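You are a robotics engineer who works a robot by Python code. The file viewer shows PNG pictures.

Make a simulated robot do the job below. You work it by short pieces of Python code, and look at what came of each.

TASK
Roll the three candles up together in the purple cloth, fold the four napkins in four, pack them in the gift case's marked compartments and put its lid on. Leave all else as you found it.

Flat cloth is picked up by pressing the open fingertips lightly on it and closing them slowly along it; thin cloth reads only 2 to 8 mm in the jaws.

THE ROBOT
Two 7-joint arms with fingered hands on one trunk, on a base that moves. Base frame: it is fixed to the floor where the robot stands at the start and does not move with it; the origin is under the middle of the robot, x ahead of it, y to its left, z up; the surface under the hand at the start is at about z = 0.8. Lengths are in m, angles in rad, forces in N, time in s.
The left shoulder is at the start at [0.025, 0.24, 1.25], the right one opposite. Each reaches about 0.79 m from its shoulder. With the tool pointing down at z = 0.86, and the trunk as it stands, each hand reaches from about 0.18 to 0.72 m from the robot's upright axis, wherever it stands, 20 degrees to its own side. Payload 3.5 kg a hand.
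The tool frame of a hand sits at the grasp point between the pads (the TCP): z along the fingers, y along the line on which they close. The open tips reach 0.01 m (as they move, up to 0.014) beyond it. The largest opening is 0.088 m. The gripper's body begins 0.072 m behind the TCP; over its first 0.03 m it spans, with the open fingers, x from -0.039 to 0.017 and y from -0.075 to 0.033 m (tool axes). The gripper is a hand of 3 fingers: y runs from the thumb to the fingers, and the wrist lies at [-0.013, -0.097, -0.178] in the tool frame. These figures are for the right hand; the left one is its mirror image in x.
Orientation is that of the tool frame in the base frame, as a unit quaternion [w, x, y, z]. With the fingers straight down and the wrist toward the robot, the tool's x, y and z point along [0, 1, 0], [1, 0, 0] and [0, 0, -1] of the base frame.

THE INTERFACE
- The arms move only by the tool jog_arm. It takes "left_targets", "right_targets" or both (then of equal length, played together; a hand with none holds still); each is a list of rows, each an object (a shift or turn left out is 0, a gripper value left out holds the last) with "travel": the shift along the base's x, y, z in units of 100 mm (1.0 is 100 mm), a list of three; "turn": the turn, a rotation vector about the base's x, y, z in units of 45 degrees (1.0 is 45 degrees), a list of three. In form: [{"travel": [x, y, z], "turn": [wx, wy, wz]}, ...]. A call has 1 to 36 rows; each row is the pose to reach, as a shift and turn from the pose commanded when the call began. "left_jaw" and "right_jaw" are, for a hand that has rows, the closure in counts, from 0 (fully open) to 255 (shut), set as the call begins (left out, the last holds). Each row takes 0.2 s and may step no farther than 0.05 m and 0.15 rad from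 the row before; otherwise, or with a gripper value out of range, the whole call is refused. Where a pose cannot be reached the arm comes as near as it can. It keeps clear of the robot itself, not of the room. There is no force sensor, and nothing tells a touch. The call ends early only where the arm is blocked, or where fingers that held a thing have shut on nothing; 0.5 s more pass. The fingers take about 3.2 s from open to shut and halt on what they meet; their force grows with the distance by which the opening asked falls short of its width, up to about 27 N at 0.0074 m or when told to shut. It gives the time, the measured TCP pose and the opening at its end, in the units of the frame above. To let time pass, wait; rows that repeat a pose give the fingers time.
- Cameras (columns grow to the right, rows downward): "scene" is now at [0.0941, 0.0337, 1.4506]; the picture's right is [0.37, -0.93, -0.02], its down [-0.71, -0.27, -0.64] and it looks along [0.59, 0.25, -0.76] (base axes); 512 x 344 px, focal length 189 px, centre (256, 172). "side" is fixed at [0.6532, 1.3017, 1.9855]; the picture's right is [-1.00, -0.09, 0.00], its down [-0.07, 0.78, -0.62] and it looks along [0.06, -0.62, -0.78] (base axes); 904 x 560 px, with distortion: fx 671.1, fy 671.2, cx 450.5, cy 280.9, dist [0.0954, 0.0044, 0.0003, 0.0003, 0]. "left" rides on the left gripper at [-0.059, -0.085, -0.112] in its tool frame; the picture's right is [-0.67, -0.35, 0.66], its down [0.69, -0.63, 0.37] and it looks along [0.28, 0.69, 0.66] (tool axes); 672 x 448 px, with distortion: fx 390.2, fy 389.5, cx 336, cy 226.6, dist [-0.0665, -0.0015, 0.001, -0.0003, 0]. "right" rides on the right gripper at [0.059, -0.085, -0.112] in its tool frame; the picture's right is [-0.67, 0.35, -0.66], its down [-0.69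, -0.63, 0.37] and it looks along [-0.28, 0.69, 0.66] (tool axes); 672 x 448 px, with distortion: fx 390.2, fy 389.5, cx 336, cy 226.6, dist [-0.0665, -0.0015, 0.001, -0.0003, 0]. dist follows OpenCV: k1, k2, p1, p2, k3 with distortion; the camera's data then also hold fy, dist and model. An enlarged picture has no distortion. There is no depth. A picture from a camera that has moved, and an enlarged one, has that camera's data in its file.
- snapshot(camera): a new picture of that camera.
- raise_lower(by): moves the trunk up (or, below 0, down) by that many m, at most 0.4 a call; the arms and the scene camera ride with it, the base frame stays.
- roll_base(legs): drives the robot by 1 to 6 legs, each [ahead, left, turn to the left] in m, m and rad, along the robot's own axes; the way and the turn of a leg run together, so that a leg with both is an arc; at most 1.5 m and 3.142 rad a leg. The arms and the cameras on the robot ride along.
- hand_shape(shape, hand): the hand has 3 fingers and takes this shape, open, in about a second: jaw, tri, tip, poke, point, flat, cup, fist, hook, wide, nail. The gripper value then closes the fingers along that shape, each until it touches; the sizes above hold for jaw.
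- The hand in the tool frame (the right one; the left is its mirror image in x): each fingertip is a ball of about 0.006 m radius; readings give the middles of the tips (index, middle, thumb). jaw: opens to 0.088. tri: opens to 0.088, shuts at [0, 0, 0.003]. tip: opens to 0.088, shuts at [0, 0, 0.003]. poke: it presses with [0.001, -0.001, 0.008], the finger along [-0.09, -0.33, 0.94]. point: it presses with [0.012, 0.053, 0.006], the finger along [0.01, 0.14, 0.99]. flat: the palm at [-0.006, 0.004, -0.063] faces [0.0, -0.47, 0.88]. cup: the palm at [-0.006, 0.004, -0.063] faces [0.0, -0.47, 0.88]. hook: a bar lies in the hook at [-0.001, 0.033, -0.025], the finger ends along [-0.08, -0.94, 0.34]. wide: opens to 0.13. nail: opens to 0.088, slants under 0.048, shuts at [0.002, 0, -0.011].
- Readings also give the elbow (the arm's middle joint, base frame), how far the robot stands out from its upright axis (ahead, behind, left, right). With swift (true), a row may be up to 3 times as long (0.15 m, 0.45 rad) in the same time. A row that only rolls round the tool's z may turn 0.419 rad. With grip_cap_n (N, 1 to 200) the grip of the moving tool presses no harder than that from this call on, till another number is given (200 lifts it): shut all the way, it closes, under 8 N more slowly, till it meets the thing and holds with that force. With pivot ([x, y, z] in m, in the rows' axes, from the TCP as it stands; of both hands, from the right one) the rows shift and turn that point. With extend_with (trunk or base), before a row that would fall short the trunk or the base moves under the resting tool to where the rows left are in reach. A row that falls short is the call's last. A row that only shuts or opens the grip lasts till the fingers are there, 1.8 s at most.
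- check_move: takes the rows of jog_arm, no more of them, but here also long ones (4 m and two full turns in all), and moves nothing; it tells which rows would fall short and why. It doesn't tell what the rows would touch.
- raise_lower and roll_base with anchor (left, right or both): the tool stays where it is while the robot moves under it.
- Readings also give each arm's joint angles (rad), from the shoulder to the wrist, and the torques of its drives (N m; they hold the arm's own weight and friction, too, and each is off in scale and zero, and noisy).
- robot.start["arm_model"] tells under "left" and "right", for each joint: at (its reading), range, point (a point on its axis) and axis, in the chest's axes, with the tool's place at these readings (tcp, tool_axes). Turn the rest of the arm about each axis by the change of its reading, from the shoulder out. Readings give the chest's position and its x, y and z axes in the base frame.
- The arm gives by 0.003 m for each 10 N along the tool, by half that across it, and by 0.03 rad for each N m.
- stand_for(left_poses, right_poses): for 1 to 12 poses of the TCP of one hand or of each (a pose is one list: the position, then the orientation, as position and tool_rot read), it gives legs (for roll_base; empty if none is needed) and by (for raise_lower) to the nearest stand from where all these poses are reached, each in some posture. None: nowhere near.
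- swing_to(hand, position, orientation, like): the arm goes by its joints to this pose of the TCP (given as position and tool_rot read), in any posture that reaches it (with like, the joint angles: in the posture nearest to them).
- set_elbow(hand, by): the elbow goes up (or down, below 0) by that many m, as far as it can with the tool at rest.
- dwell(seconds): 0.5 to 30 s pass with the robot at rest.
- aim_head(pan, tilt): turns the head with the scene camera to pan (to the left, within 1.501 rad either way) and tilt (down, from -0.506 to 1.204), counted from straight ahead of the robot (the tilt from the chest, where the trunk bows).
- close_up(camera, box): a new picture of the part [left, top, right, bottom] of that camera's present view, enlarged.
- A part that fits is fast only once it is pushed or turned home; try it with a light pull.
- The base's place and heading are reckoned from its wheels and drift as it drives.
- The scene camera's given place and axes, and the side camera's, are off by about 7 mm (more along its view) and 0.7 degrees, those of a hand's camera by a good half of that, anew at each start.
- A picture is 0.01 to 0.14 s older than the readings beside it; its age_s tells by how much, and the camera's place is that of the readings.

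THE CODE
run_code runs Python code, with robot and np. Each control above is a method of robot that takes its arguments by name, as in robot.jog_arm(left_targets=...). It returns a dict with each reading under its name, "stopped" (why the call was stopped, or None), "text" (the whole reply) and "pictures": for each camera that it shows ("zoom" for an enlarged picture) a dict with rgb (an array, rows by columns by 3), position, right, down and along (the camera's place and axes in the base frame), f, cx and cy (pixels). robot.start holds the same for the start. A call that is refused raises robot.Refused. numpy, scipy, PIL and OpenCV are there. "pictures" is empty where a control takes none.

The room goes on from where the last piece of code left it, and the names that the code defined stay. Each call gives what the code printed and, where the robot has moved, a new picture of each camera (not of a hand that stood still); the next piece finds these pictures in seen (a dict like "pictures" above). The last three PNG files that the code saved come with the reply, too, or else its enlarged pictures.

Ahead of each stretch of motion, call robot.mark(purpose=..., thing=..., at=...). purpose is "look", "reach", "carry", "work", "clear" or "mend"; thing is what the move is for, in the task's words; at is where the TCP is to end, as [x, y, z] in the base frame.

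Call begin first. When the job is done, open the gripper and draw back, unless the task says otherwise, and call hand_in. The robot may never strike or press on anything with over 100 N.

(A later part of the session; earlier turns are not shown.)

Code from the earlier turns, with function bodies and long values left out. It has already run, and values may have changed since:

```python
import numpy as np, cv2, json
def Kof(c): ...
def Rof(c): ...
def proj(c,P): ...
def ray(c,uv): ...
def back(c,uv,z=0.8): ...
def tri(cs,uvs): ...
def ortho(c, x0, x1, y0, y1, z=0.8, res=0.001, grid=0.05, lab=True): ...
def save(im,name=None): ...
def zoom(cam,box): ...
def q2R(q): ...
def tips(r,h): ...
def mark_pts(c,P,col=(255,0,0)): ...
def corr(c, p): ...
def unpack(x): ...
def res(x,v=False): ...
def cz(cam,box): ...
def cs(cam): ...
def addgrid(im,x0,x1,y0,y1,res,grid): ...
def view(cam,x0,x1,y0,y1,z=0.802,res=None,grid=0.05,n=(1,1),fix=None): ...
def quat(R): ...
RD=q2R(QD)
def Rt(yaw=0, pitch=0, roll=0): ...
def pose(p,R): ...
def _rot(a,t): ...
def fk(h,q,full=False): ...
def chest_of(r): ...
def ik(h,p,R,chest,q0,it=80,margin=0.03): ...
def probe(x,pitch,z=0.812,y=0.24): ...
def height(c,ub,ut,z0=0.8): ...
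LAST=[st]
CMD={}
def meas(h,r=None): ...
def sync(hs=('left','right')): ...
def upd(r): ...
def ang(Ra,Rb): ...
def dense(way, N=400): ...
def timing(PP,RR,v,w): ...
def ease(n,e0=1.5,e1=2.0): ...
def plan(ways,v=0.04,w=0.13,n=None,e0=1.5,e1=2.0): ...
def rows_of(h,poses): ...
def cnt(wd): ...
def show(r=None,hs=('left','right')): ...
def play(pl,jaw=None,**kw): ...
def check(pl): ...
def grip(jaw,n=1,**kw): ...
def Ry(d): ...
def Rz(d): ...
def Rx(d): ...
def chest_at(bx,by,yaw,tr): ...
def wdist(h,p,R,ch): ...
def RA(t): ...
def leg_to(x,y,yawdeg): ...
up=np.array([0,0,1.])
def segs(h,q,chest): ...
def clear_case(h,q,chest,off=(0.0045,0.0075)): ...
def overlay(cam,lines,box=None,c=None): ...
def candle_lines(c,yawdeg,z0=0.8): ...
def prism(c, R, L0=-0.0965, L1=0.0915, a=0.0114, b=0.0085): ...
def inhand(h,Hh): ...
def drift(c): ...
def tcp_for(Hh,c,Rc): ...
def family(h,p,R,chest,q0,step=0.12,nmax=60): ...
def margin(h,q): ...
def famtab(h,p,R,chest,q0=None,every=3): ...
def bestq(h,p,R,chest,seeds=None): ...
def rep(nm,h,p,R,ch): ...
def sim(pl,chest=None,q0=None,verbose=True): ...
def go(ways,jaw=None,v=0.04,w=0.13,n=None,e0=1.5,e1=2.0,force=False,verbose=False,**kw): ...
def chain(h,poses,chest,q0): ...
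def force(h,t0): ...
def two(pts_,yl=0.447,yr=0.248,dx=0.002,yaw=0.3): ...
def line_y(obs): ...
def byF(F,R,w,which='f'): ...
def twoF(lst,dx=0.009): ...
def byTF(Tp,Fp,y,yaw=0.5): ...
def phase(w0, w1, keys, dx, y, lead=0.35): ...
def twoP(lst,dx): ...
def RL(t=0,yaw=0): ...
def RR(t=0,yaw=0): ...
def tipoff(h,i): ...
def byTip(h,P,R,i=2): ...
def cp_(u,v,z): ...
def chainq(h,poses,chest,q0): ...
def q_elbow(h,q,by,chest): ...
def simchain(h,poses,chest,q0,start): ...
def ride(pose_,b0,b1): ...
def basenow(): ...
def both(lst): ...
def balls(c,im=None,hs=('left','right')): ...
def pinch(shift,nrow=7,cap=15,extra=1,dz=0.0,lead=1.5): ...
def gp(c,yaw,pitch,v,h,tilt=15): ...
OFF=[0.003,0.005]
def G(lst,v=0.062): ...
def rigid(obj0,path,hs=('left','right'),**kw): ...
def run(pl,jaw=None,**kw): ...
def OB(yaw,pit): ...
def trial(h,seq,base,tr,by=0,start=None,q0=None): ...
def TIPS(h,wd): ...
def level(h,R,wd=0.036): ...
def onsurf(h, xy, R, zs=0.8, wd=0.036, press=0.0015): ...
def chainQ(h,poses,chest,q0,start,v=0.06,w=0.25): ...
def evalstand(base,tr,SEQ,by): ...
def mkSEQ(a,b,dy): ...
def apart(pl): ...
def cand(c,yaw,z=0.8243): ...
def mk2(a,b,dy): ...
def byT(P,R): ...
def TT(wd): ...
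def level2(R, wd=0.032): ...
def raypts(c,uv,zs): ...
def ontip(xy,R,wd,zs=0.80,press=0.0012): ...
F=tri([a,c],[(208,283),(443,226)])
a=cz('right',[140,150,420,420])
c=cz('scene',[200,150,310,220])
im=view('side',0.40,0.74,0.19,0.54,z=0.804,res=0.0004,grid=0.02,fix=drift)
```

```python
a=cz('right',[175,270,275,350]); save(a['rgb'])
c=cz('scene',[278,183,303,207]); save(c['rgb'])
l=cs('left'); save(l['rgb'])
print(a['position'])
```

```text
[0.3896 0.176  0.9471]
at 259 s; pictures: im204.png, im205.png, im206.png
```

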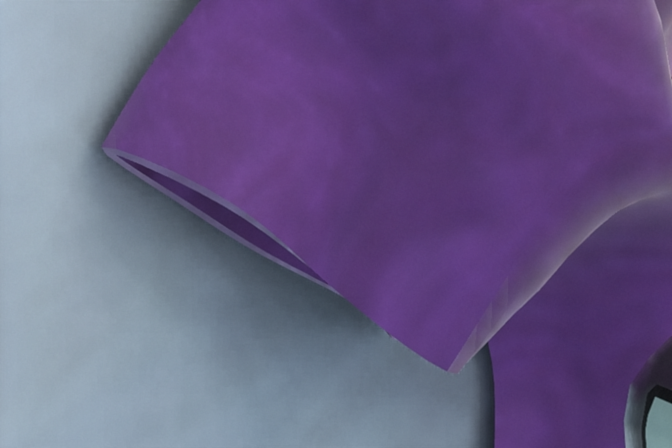

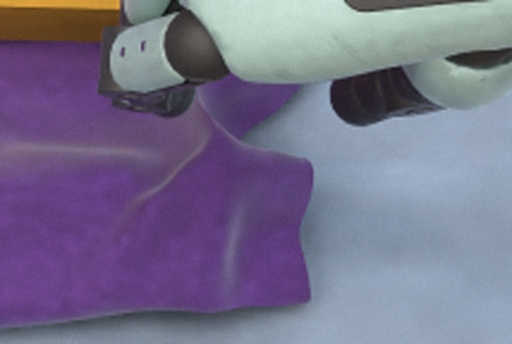

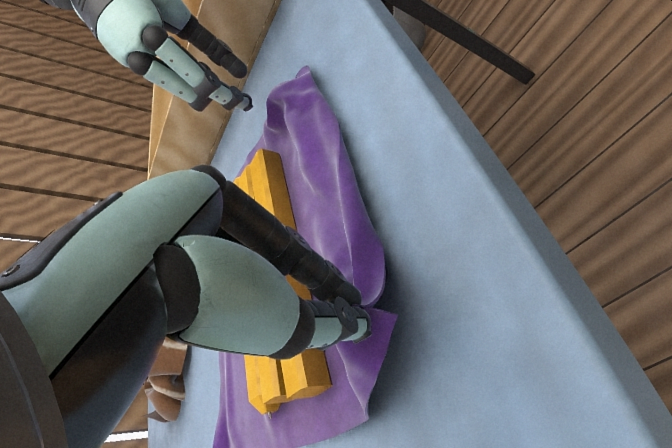

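```python
print('fold',tri([a,c,l],[(103,150),(311,300),(305,66)]))
print('fold',tri([a,c],[(103,150),(311,300)]))
print('top',tri([a,c],[(455,373),(312,162)]))
print('mid',tri([a,c],[(300,258),(300,232)]))
for z in [0.801,0.805,0.81]: print(back(a,(340,293),z).round(4))
```

```text
fold (array([0.4529, 0.2447, 0.8042]), [0.000876895068832371, 0.00020965987817837535, 0.0009698670225274109])
fold (array([0.4523, 0.2445, 0.8043]), [0.00040230146024576547, 0.00040230146024561157])
top (array([0.4788, 0.2444, 0.8193]), [9.830611202757385e-05, 9.830611202750238e-05])
mid (array([0.4668, 0.2465, 0.8101]), [0.00043561061142084696, 0.0004356106114208185])
[[0.4774 0.2517 0.801 ]]
[[0.475  0.2496 0.805 ]]
[[0.472 0.247 0.81 ]]
at 259 s; pictures: none, as the robot has not moved
```

```python
def spheres(h,p,R):
    s=1 if h=='right' else -1
    L=[((0,0.012,-0.005),0.007),((0,-0.012,-0.005),0.007),((0,0.03,-0.04),0.016),((0,-0.035,-0.04),0.014),((-0.008,-0.01,-0.085),0.032),((-0.01,-0.06,-0.135),0.042),((-0.013,-0.097,-0.178),0.045),((0.059,-0.085,-0.112),0.027)]
    return np.array([p+R@(np.array(c)*[s,1,1]) for c,r in L]),np.array([r for c,r in L])
def handclear(h,poses):
    dc=9;dt=9
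    for p,R in poses:
        C,r=spheres(h,np.array(p),R)
        lo=np.array([0.41+OFF[0],-0.255+OFF[1],0.8]); hi=np.array([0.753+OFF[0],0.111+OFF[1],0.868])
        dc=min(dc,(np.linalg.norm(np.maximum(0,np.maximum(lo-C,C-hi)),axis=1)-r).min())
        lo=np.array([0.378+OFF[0],-0.3,0.76]); hi=np.array([1.2,1.2,0.80])
        dt=min(dt,(np.linalg.norm(np.maximum(0,np.maximum(lo-C,C-hi)),axis=1)-r)[2:].min())
    return round(dc,3),round(dt,3)
def handsapart(L,Rr):
    o=[]
    for a,b in zip(L,Rr):
        A,ra=spheres('left',np.array(a[0]),a[1]); B,rb=spheres('right',np.array(b[0]),b[1])
        o.append((np.linalg.norm(A[:,None]-B[None],axis=2)-ra[:,None]-rb[None]).min())
    return np.round(o,3)
ch=chest_of(LAST[0])
ti=np.array([0,0.019,0.003])
for roll,yw in [(45,0),(45,15),(40,0),(50,10)]:
    Ri=Rz(yw)@Rx(roll)@Rt(0,-8)
    seq=[([0.46,0.215,0.86],Rz(45)@Rx(15)@RD),(np.array([0.50,0.228,0.82])-Ri@ti,Ri),(np.array([0.497,0.258,0.8075])-Ri@ti,Ri),(np.array([0.43,0.25,0.8075])-Ri@ti,Ri)]
    for by in [0,-0.08]:
        q=q_elbow('right',LAST[0]['right_joint angles'],by,ch) if by else LAST[0]['right_joint angles']
        r=chainQ('right',seq,ch,q,CMD['right']); print(roll,yw,by,round(r['worst'],4),round(r['mg'],2),r['j'],r['cl'],round(r['q6'],2),handclear('right',seq),handsapart([([0.50,0.285,0.838],RL(0,5))]*4,seq))
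seq=[([0.43,0.462,0.815],RL(-18,14)),([0.45,0.40,0.86],RL(-15,10)),([0.49,0.285,0.85],RL(-12,5)),([0.492,0.283,0.81],RL(-12,5)),([0.50,0.283,0.84],RL(0,5))]
r=chainQ('left',seq,ch,LAST[0]['left_joint angles'],CMD['left']); print(round(r['worst'],4),round(r['mg'],2),r['j'],r['cl'],round(r['q6'],2))
```

```text
45 0 0 0.0002 0.3 4 0.07 0.33 (np.float64(0.006), np.float64(0.021)) [0.004 0.033 0.018 0.045]
45 0 -0.08 0.0001 0.3 4 0.07 0.53 (np.float64(0.006), np.float64(0.021)) [0.004 0.033 0.018 0.045]
45 15 0 0.0002 0.37 4 0.068 0.08 (np.float64(-0.002), np.float64(0.021)) [0.004 0.03  0.018 0.038]
45 15 -0.08 0.0002 0.37 4 0.068 0.4 (np.float64(-0.002), np.float64(0.021)) [0.004 0.03  0.018 0.038]
40 0 0 0.0002 0.26 4 0.083 0.43 (np.float64(0.017), np.float64(0.023)) [0.004 0.029 0.015 0.043]
40 0 -0.08 0.0001 0.26 4 0.083 0.65 (np.float64(0.017), np.float64(0.023)) [0.004 0.029 0.015 0.043]
50 10 0 0.0002 0.37 4 0.055 0.02 (np.float64(-0.012), np.float64(0.018)) [0.004 0.034 0.021 0.043]
50 10 -0.08 0.0002 0.38 4 0.055 0.3 (np.float64(-0.012), np.float64(0.018)) [0.004 0.034 0.021 0.043]
0.0001 0.28 4 0.139 1.47
at 259 s; pictures: none, as the robot has not moved
```

```python
upd(robot.set_elbow(hand='right',by=-0.07)); sync(['right'])
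Rq=level2(RR(-28,-2),0.02)
pq=ontip((0.4575,0.2635),Rq,0.02,zs=0.8008)
robot.mark(purpose='mend',thing='purple cloth',at=[float(v) for v in pq[0]])
t0=np.array(LAST[0]['right_joint torques'])
go({'right':[(pq[0]+[0,0,0.022],Rq),pq]},jaw={'right':0.02},v=0.012,verbose=True)
print(force('right',t0).round(1), tips(LAST[0],'right').round(4), LAST[0]['right_grip_width'])
save(cz('right',[200,200,420,420])['rgb'])
```

```text
right OK rows 7 worst 0.0002 q [ 0.7   1.04 -1.11  2.2   0.81 -0.79 -0.04] elbow [ 0.276 -0.094  1.027] arm to case/table [0.119 0.171] limit 4 0.27 step 0.19
[ 1.8 -2.   4.9] [[0.458  0.2801 0.8085]
 [0.4434 0.2607 0.8475]
 [0.4579 0.2476 0.8084]] 0.0194
at 262 s; pictures: scene, right, side, im207.png
```

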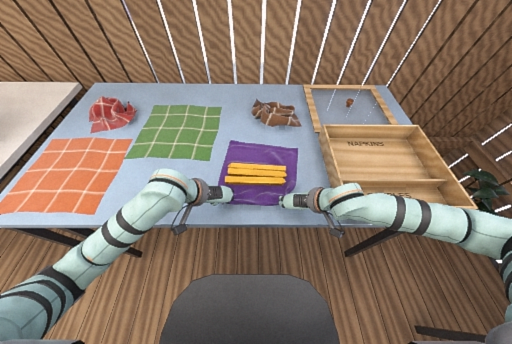

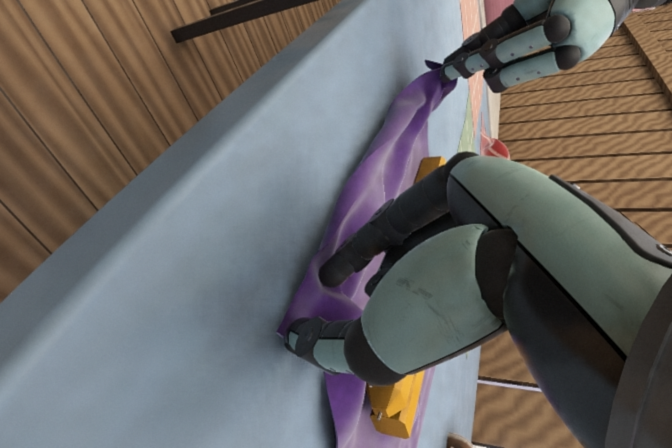

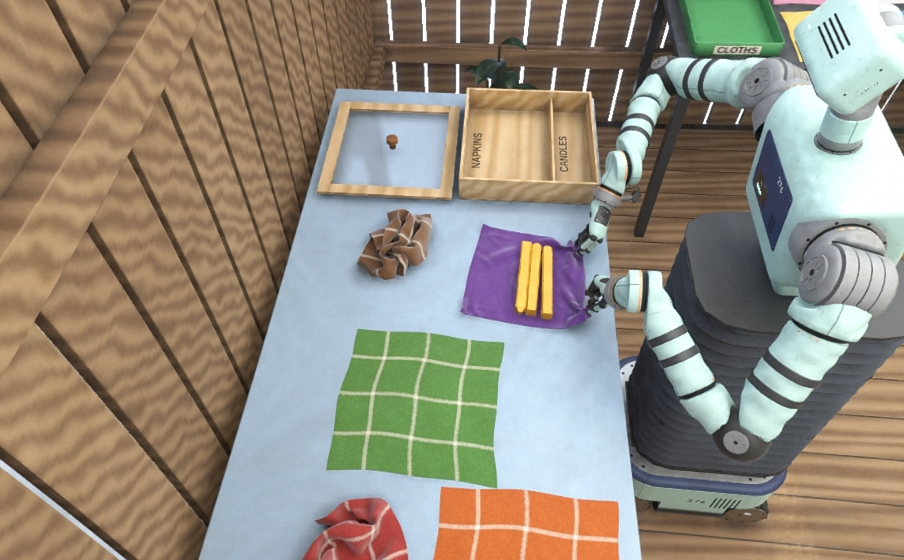

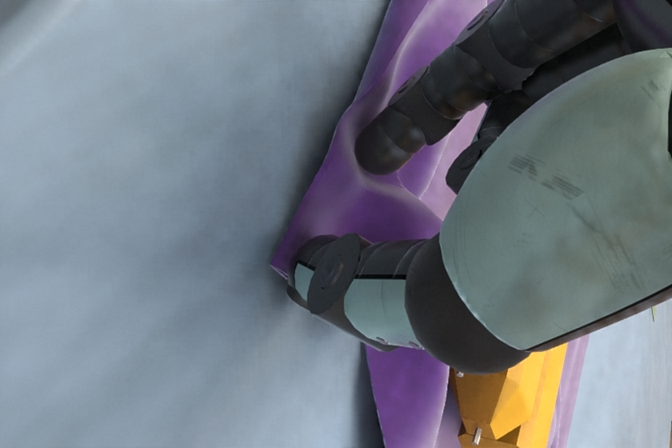

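```python
pinch({'right':[0,0.004,0]},nrow=4,extra=0,dz=0.0005); print(LAST[0]['right_fingertips'])
p0=CMD['right'][0]
go({'right':[(p0+[0.0,0,0.012],RR(-22,-2)),([0.46,0.266,0.838],RR(-6,-2)),([0.464,0.265,0.848],RR(8,-2))],
    'left':[([0.444,0.46,0.845],RL(-14,14)),([0.447,0.459,0.852],RL(-6,14))]},v=0.015,w=0.13,verbose=True)
save(cz('right',[140,100,460,420])['rgb'])
save(cz('scene',[200,160,310,230])['rgb'])
save(cz('left',[290,40,470,340])['rgb'])
```

```text
[[0.0009, 0.0054, 0.0045], [-0.0068, -0.0032, -0.0384], [-0.0008, -0.008, 0.0032]]
right OK rows 7 worst 0.0001 q [ 1.11  1.03 -1.26  1.87  2.04 -0.99 -0.37] elbow [ 0.346 -0.066  1.095] arm to case/table [0.125 0.179] limit 4 0.32 step 0.25
left OK rows 7 worst 0.0002 q [ 0.49  0.6  -0.53  2.14  1.42 -1.64  0.1 ] elbow [0.246 0.758 0.927] arm to case/table [0.455 0.177] limit 4 0.28 step 0.06
arms apart 0.187
at 265 s; pictures: scene, right, left, side, im208.png, im209.png, im210.png
```

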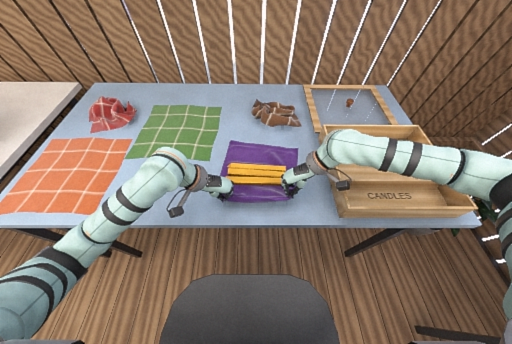

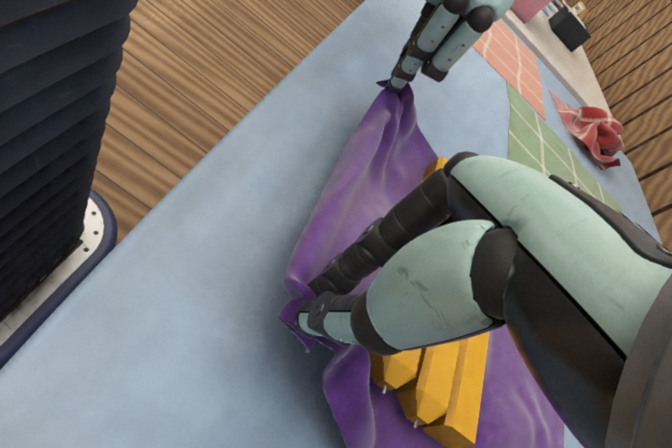

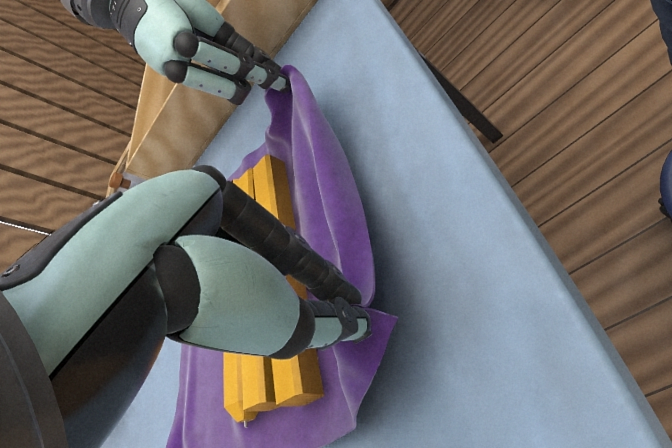

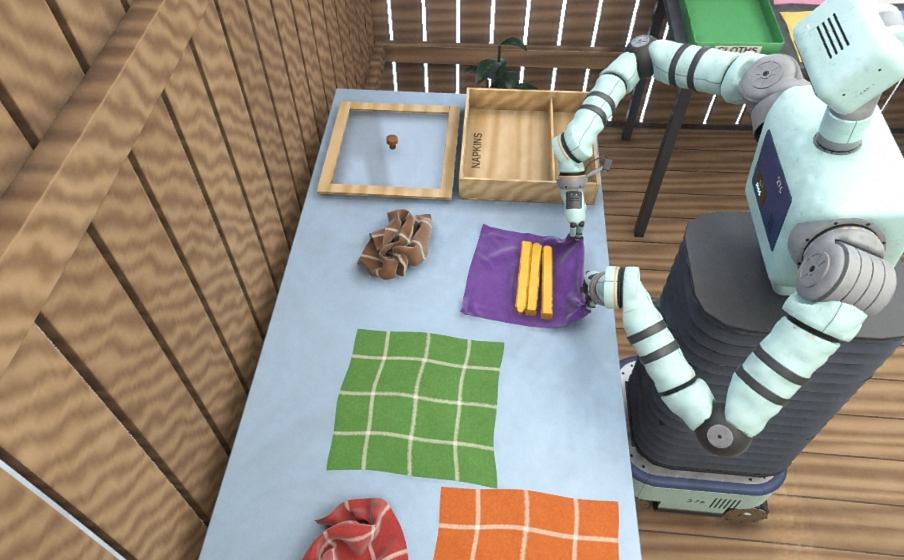

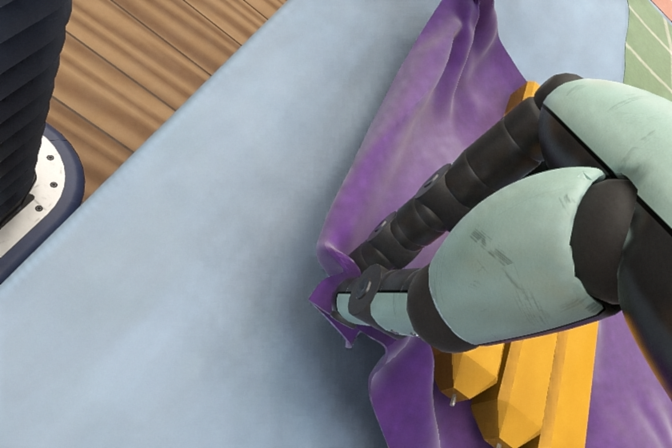

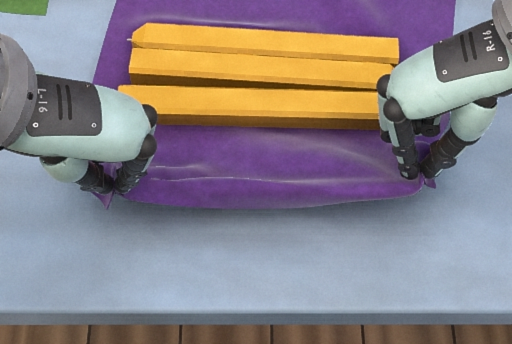

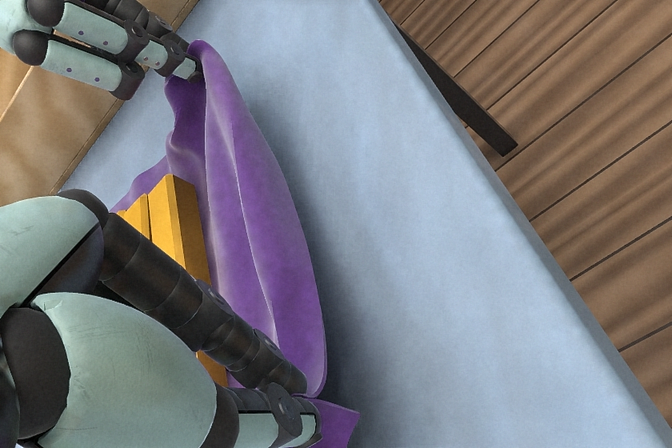

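```python
c=cz('scene',[200,160,310,230]); a=cz('left',[290,40,470,340]); b=cz('right',[220,60,480,360])
zs=[0.81,0.82,0.83,0.84,0.85]
L=raypts(c,(270,208),zs); L2=raypts(c,(270,181),zs); L3=raypts(c,(360,200),zs)
print(np.round(L,3).tolist()); print(np.round(L2,3).tolist());print(np.round(L3,3).tolist())
save(overlay('left',L+L2+L3,c=a)); save(overlay('right',L+L2+L3,c=b))
```

```text
[[0.452, 0.359, 0.81], [0.447, 0.359, 0.82], [0.442, 0.359, 0.83], [0.438, 0.359, 0.84], [0.433, 0.36, 0.85]]
[[0.472, 0.359, 0.81], [0.467, 0.359, 0.82], [0.462, 0.359, 0.83], [0.457, 0.36, 0.84], [0.452, 0.36, 0.85]]
[[0.459, 0.298, 0.81], [0.454, 0.3, 0.82], [0.449, 0.301, 0.83], [0.444, 0.302, 0.84], [0.44, 0.304, 0.85]]
at 265 s; pictures: im211.png, im212.png
```

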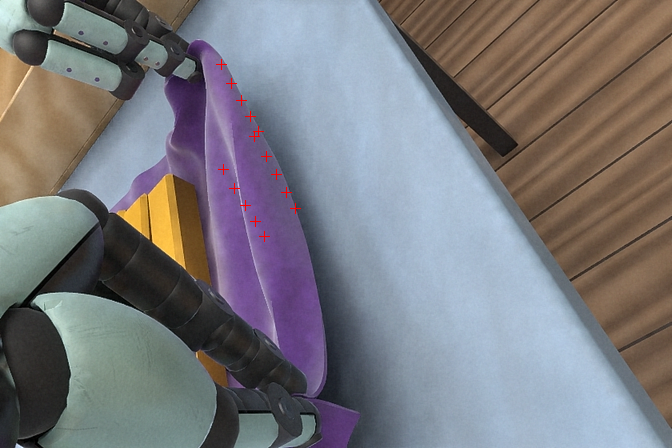

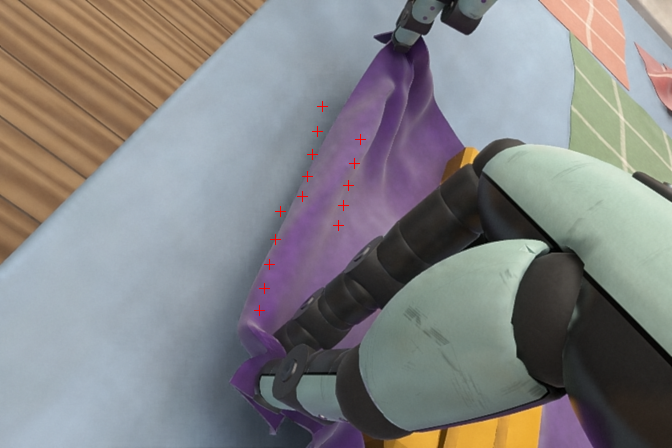

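```python
go({'right':[([0.462,0.266,0.832],RR(10,-2)),([0.470,0.266,0.820],RR(12,-2)),([0.482,0.267,0.814],RR(12,-2))],
    'left':[([0.442,0.459,0.836],RL(-6,14)),([0.446,0.459,0.823],RL(-6,14)),([0.453,0.459,0.816],RL(-6,14))]},v=0.009,w=0.13,verbose=True)
save(cz('right',[140,100,460,420])['rgb'])
save(cz('scene',[200,160,310,230])['rgb'])
save(cz('left',[290,40,470,340])['rgb'])
```

```text
right OK rows 7 worst 0.0002 q [ 1.07  0.92 -1.24  1.67  2.14 -1.06 -0.48] elbow [ 0.355 -0.045  1.068] arm to case/table [0.128 0.185] limit 4 0.65 step 0.05
left OK rows 7 worst 0.0002 q [ 0.43  0.55 -0.53  2.05  1.35 -1.57 -0.03] elbow [0.23  0.747 0.913] arm to case/table [0.453 0.161] limit 4 0.37 step 0.03
arms apart 0.196
at 266 s; pictures: scene, right, left, side, im213.png, im214.png, im215.png
```

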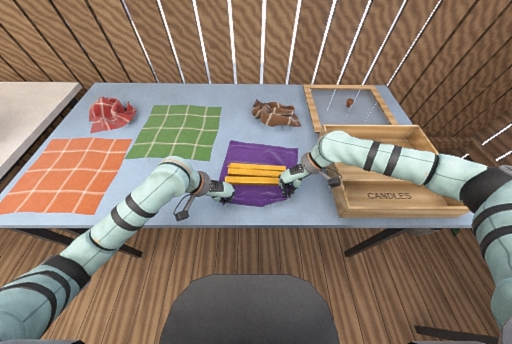

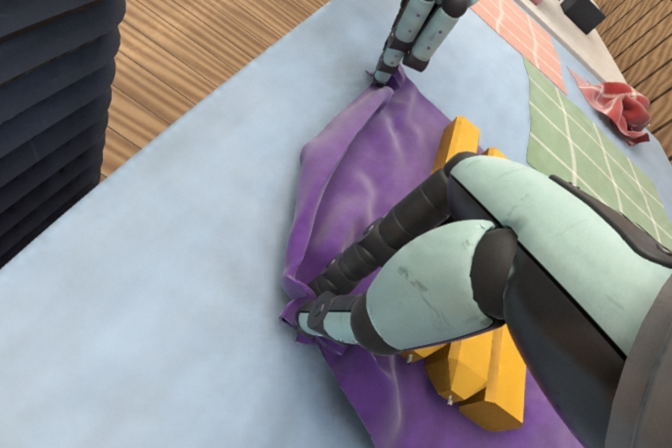

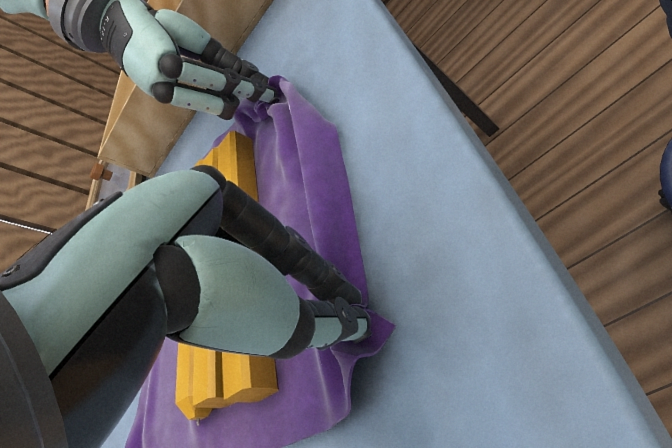

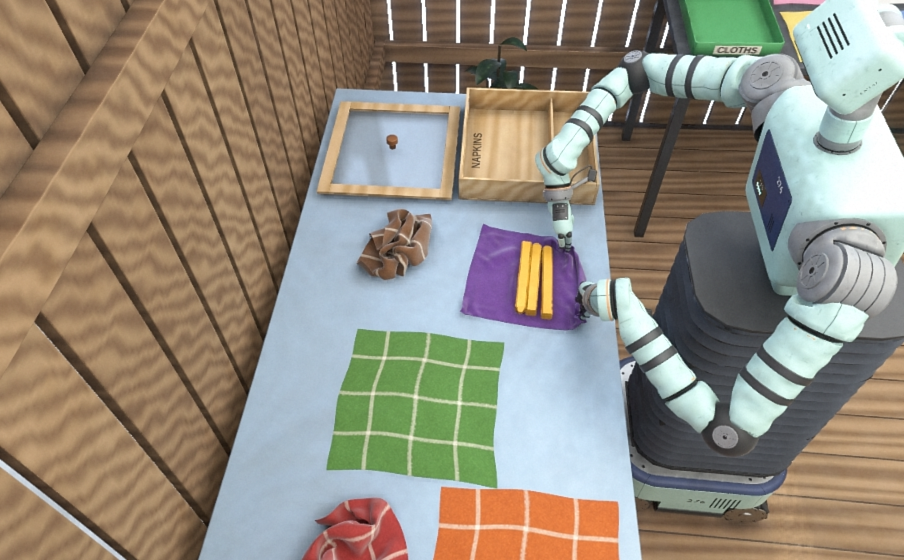

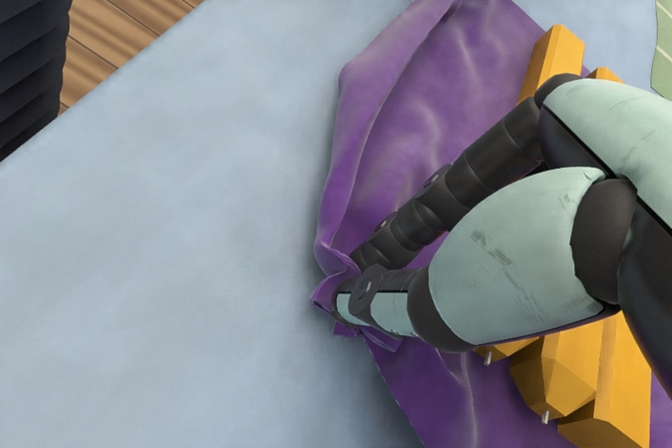

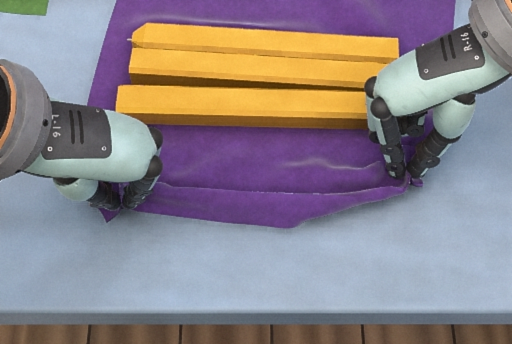

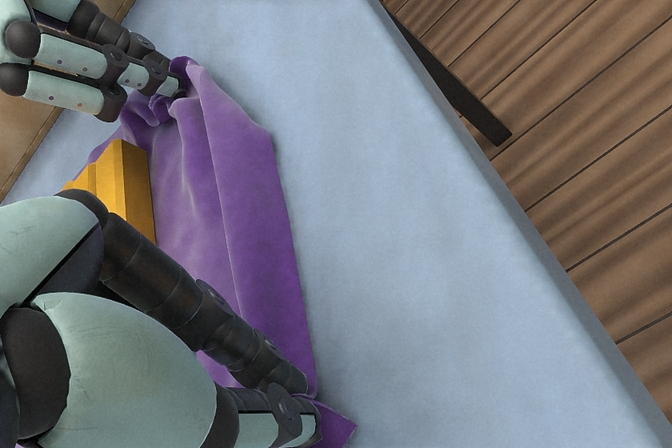

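```python
go({'right':[([0.491,0.269,0.8135],RR(12,-2)),([0.501,0.272,0.815],RR(12,-2))]},v=0.007,verbose=True)
save(cz('right',[200,180,420,400])['rgb'])
save(cz('scene',[230,165,310,215])['rgb'])
```

```text
right OK rows 5 worst 0.0002 q [ 1.09  0.88 -1.23  1.58  2.17 -1.11 -0.5 ] elbow [ 0.363 -0.033  1.066] arm to case/table [0.128 0.185] limit 5 0.69 step 0.03
at 268 s; pictures: scene, right, side, im216.png, im217.png
```

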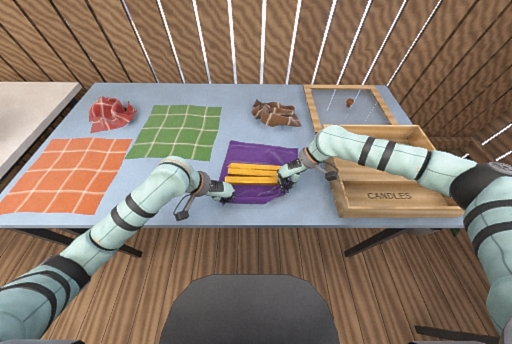

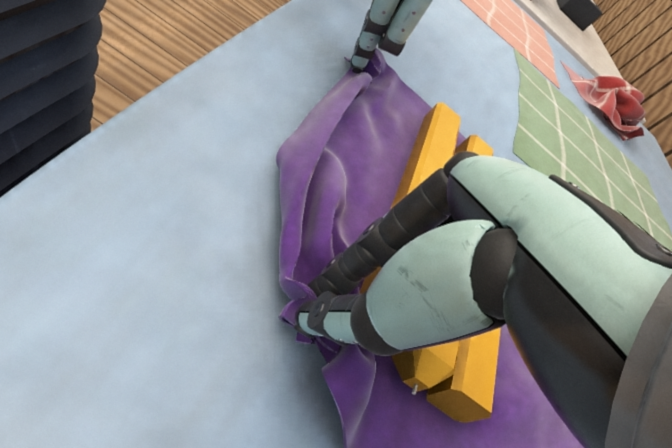

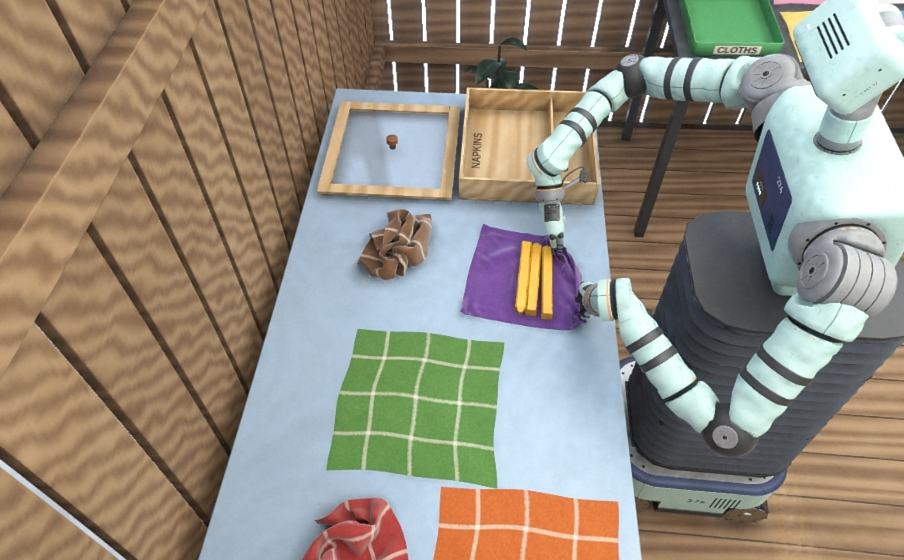

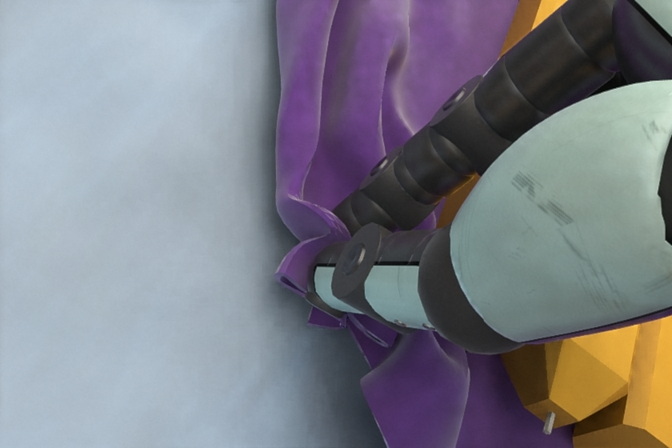

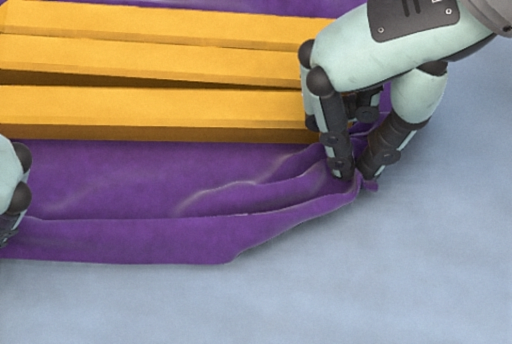

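```python
a=cz('right',[265,280,365,365]); save(a['rgb'])
c=cz('scene',[272,180,298,202]); save(c['rgb'])
save(cz('left',[310,70,400,150])['rgb'])
print(a['position'], tips(LAST[0],'right').round(4))
```

```text
[0.4619 0.1886 0.9396] [[0.4988 0.2772 0.8104]
 [0.5172 0.2693 0.8607]
 [0.5006 0.264  0.8116]]
at 268 s; pictures: im218.png, im219.png, im220.png
```

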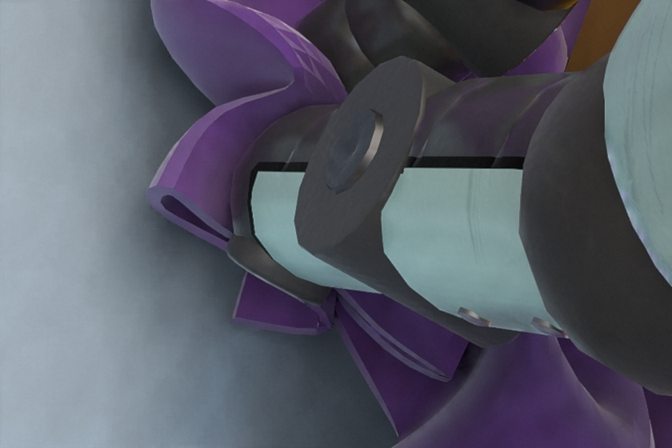

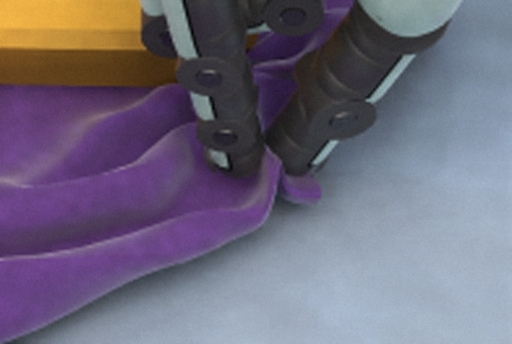

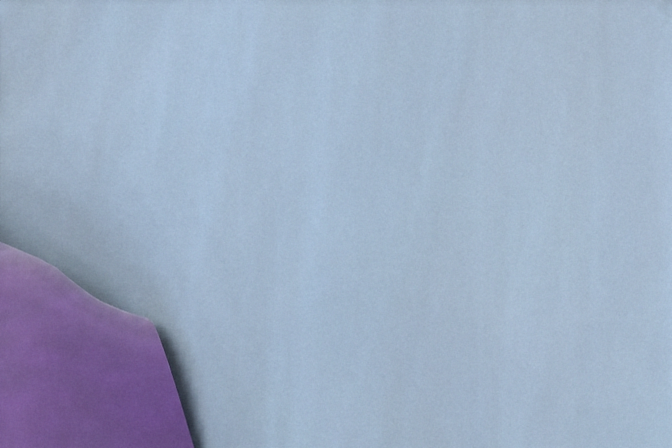

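```python
grip({'right':0.02},n=1)
go({'right':[([0.499,0.271,0.826],RR(8,-2)),([0.478,0.268,0.845],RR(-12,-2))]},v=0.015,verbose=True)
a=cz('right',[170,100,450,420]); save(a['rgb'])
c=cz('scene',[240,170,310,215]); save(c['rgb'])
im=view('side',0.41,0.56,0.21,0.42,z=0.804,res=0.00022,grid=0.01,fix=drift); save(im)
```

```text
right OK rows 6 worst 0.0002 q [ 1.03  1.08 -1.23  2.06  1.46 -0.82 -0.19] elbow [ 0.33  -0.08   1.087] arm to case/table [0.136 0.191] limit 4 0.45 step 0.19
at 270 s; pictures: scene, right, side, im221.png, im222.png, im223.png
```

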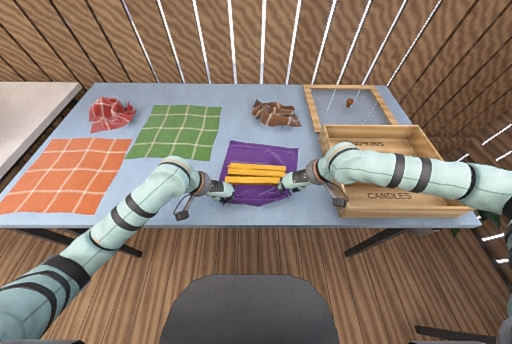

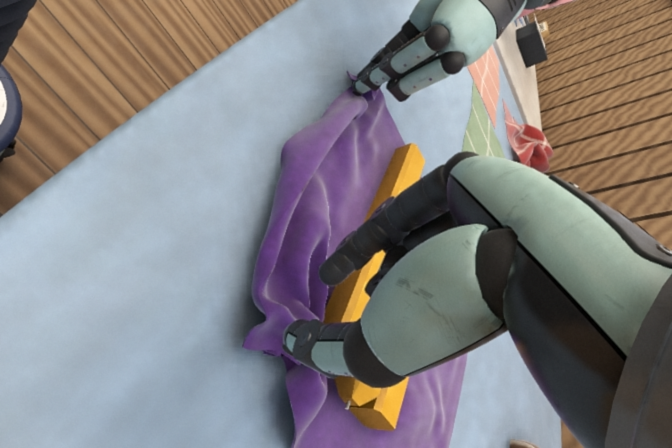

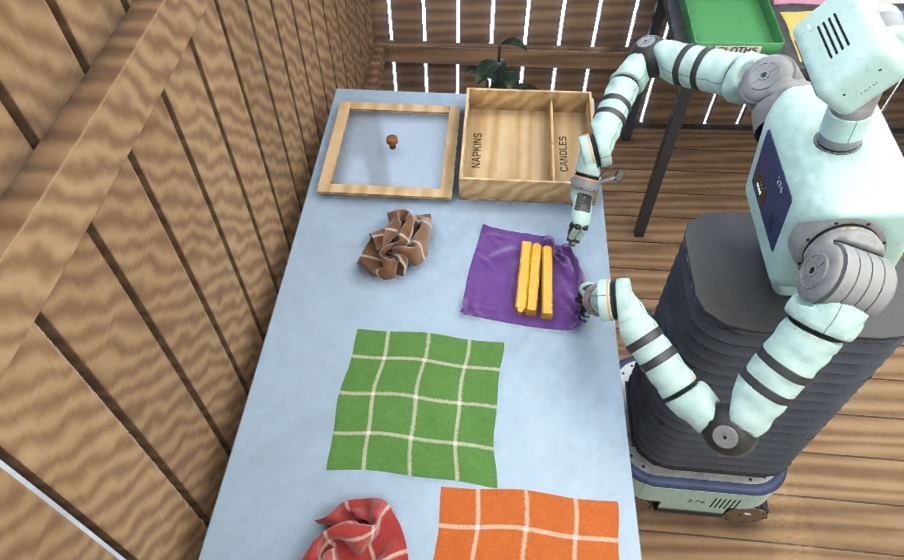

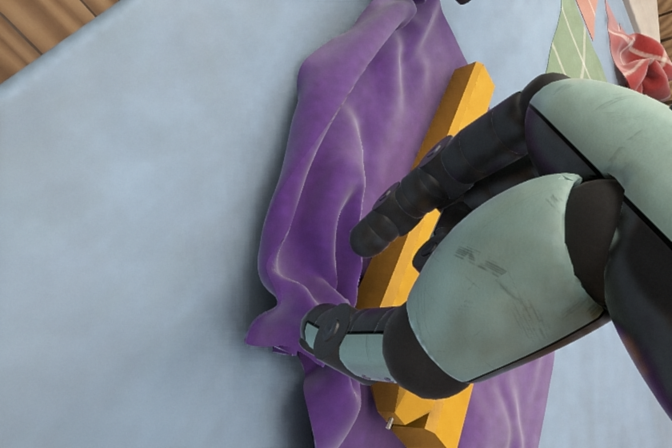

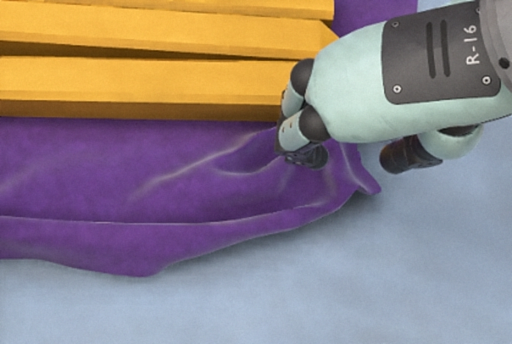

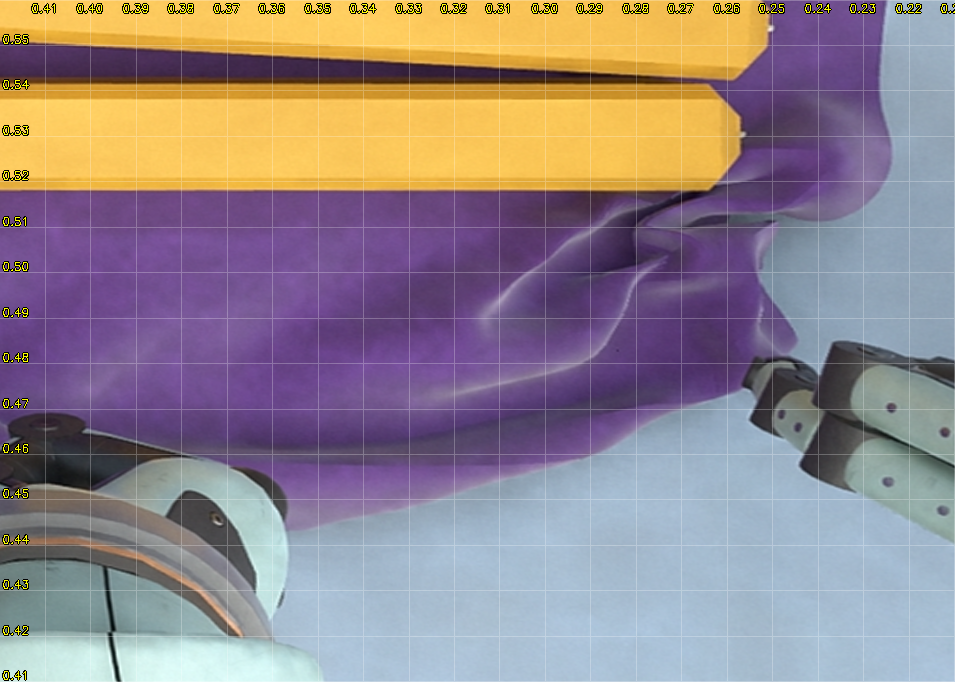

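```python
E=tri([a,c],[(246,342),(381,192)]); print(E)
E2=tri([a,c],[(259,272),(300,226)]); print(E2)
Rq=level2(RR(-24,4),0.022)
pq=ontip((E[0][0]-0.001,E[0][1]+0.021),Rq,0.022,zs=0.8012); print(pq[0]+TT(0.022)@Rq.T)
save(overlay('right',list(pq[0]+TT(0.022)@Rq.T-up*0.003),c=a))
```

```text
(array([0.4813, 0.2496, 0.8076]), [0.00013545013051169063, 0.00013545013051159926])
(array([0.4796, 0.2821, 0.7862]), [0.004462807944201106, 0.0044628079442011305])
[[0.4792 0.2871 0.8073]
 [0.4813 0.254  0.8073]]
at 270 s; pictures: im224.png
```

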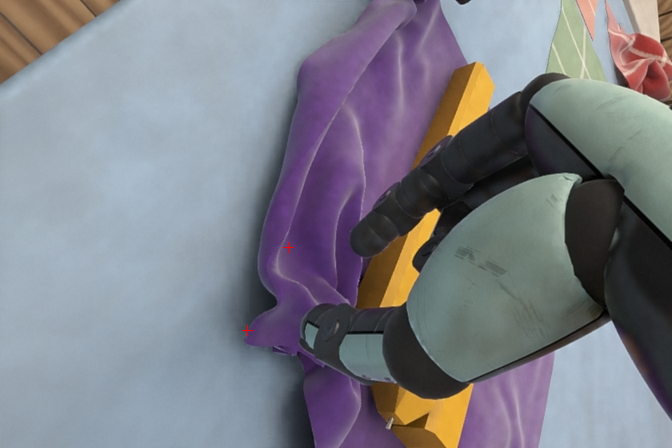

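```python
Rq=level2(RR(-24,7),0.022)
pq=ontip((0.4825,0.2705),Rq,0.022,zs=0.8018)
robot.mark(purpose='reach',thing='purple cloth',at=[float(v) for v in pq[0]])
t0=np.array(LAST[0]['right_joint torques'])
go({'right':[(pq[0]+[-0.003,0,0.016],Rq),pq]},jaw={'right':0.022},v=0.012)
print(force('right',t0).round(1), tips(LAST[0],'right').round(4))
robot.mark(purpose='work',thing='purple cloth',at=[0.505,0.268,0.885])
pinch({'right':[0,0.002,0]},nrow=4,extra=0); print(LAST[0]['right_fingertips'])
p0=CMD['right'][0]
go({'right':[(p0+[-0.004,0,0.02],RR(-20,4)),([0.485,0.268,0.862],RR(-14,0)),([0.503,0.267,0.882],RR(-6,-2))],
    'left':[([0.452,0.459,0.84],RL(-8,14)),([0.475,0.459,0.872],RL(-6,14)),([0.503,0.459,0.888],RL(-2,14))]},v=0.02,w=0.13,verbose=True)
save(cz('scene',[200,135,310,205])['rgb'])
im=view('side',0.44,0.74,0.19,0.54,z=0.804,res=0.0004,grid=0.02,fix=drift); save(im)
```

```text
[2.3 0.8 0.7] [[0.4804 0.2884 0.8081]
 [0.4715 0.2669 0.8499]
 [0.4834 0.2541 0.8083]]
[[0.0006, 0.0074, 0.0041], [-0.0069, -0.0025, -0.04], [0.0, -0.0087, 0.0031]]
right OK rows 7 worst 0.0001 q [ 1.15  1.07 -1.2   1.94  1.82 -0.92 -0.32] elbow [ 0.346 -0.071  1.112] arm to case/table [0.125 0.183] limit 4 0.43 step 0.16
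left OK rows 7 worst 0.0001 q [ 0.69  0.6  -0.49  1.93  1.64 -1.69  0.1 ] elbow [0.301 0.747 0.959] arm to case/table [0.455 0.165] limit 4 0.39 step 0.08
arms apart 0.186
at 275 s; pictures: scene, right, left, side, im225.png, im226.png
```

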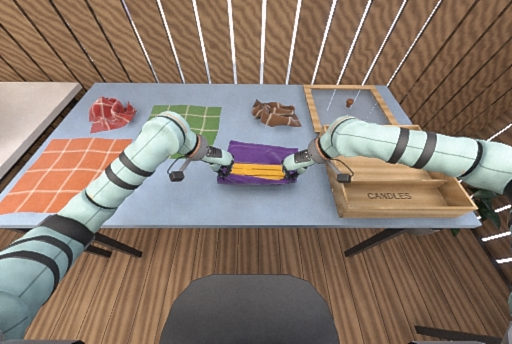

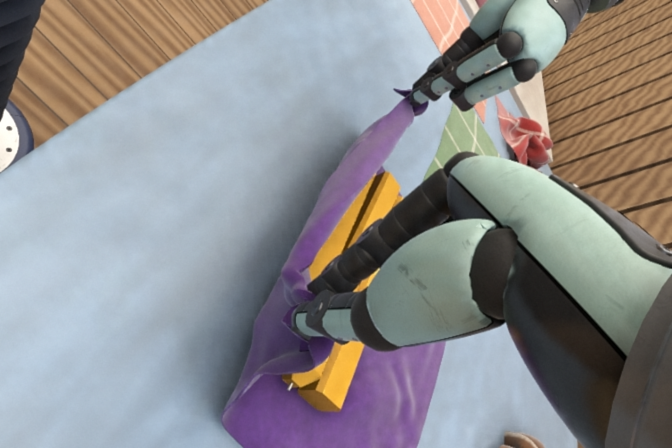

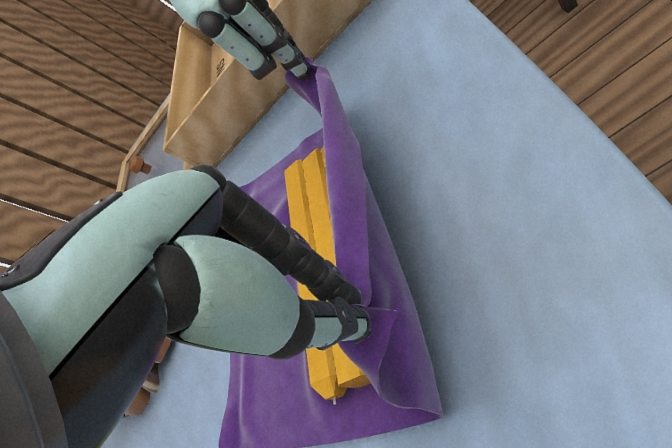

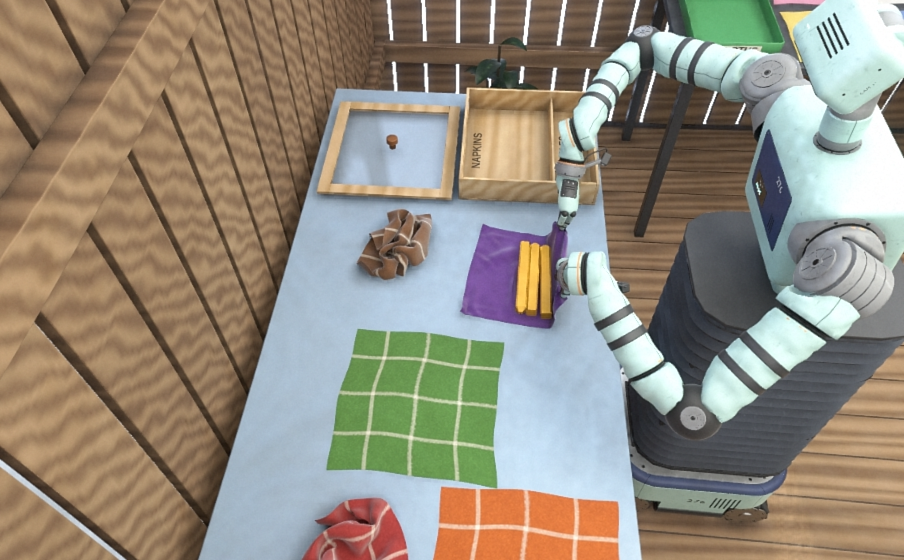

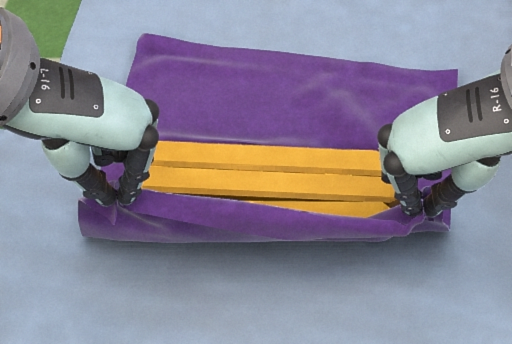

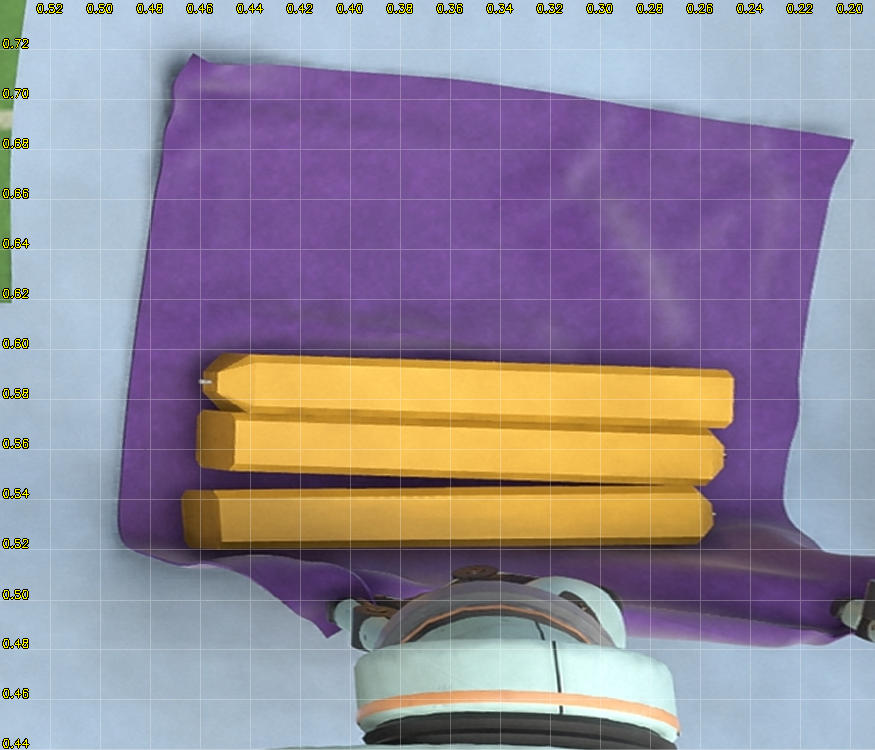

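```python
robot.mark(purpose='work',thing='purple cloth',at=[0.575,0.268,0.838])
go({'right':[([0.512,0.267,0.883],RR(-3,-2)),([0.542,0.267,0.876],RR(6,-2)),([0.563,0.267,0.858],RR(14,-2)),([0.572,0.267,0.841],RR(17,-2))],
    'left':[([0.513,0.459,0.899],RL(1,14)),([0.55,0.459,0.892],RL(10,14)),([0.58,0.459,0.868],RL(20,12)),([0.593,0.459,0.842],RL(26,12))]},v=0.016,w=0.1,verbose=True)
save(cz('scene',[200,135,310,205])['rgb'])
save(cz('left',[240,20,560,440])['rgb'])
```

```text
right OK rows 10 worst 0.0001 q [ 1.23  0.72 -1.21  1.14  2.47 -1.4  -0.6 ] elbow [0.397 0.019 1.078] arm to case/table [0.149 0.207] limit 5 0.39 step 0.12
left OK rows 10 worst 0.0001 q [ 1.07  0.37 -0.5   0.82  2.1  -1.88 -0.26] elbow [0.386 0.654 1.016] arm to case/table [0.474 0.179] limit 4 0.6 step 0.16
arms apart 0.192
at 277 s; pictures: scene, right, left, side, im227.png, im228.png
```

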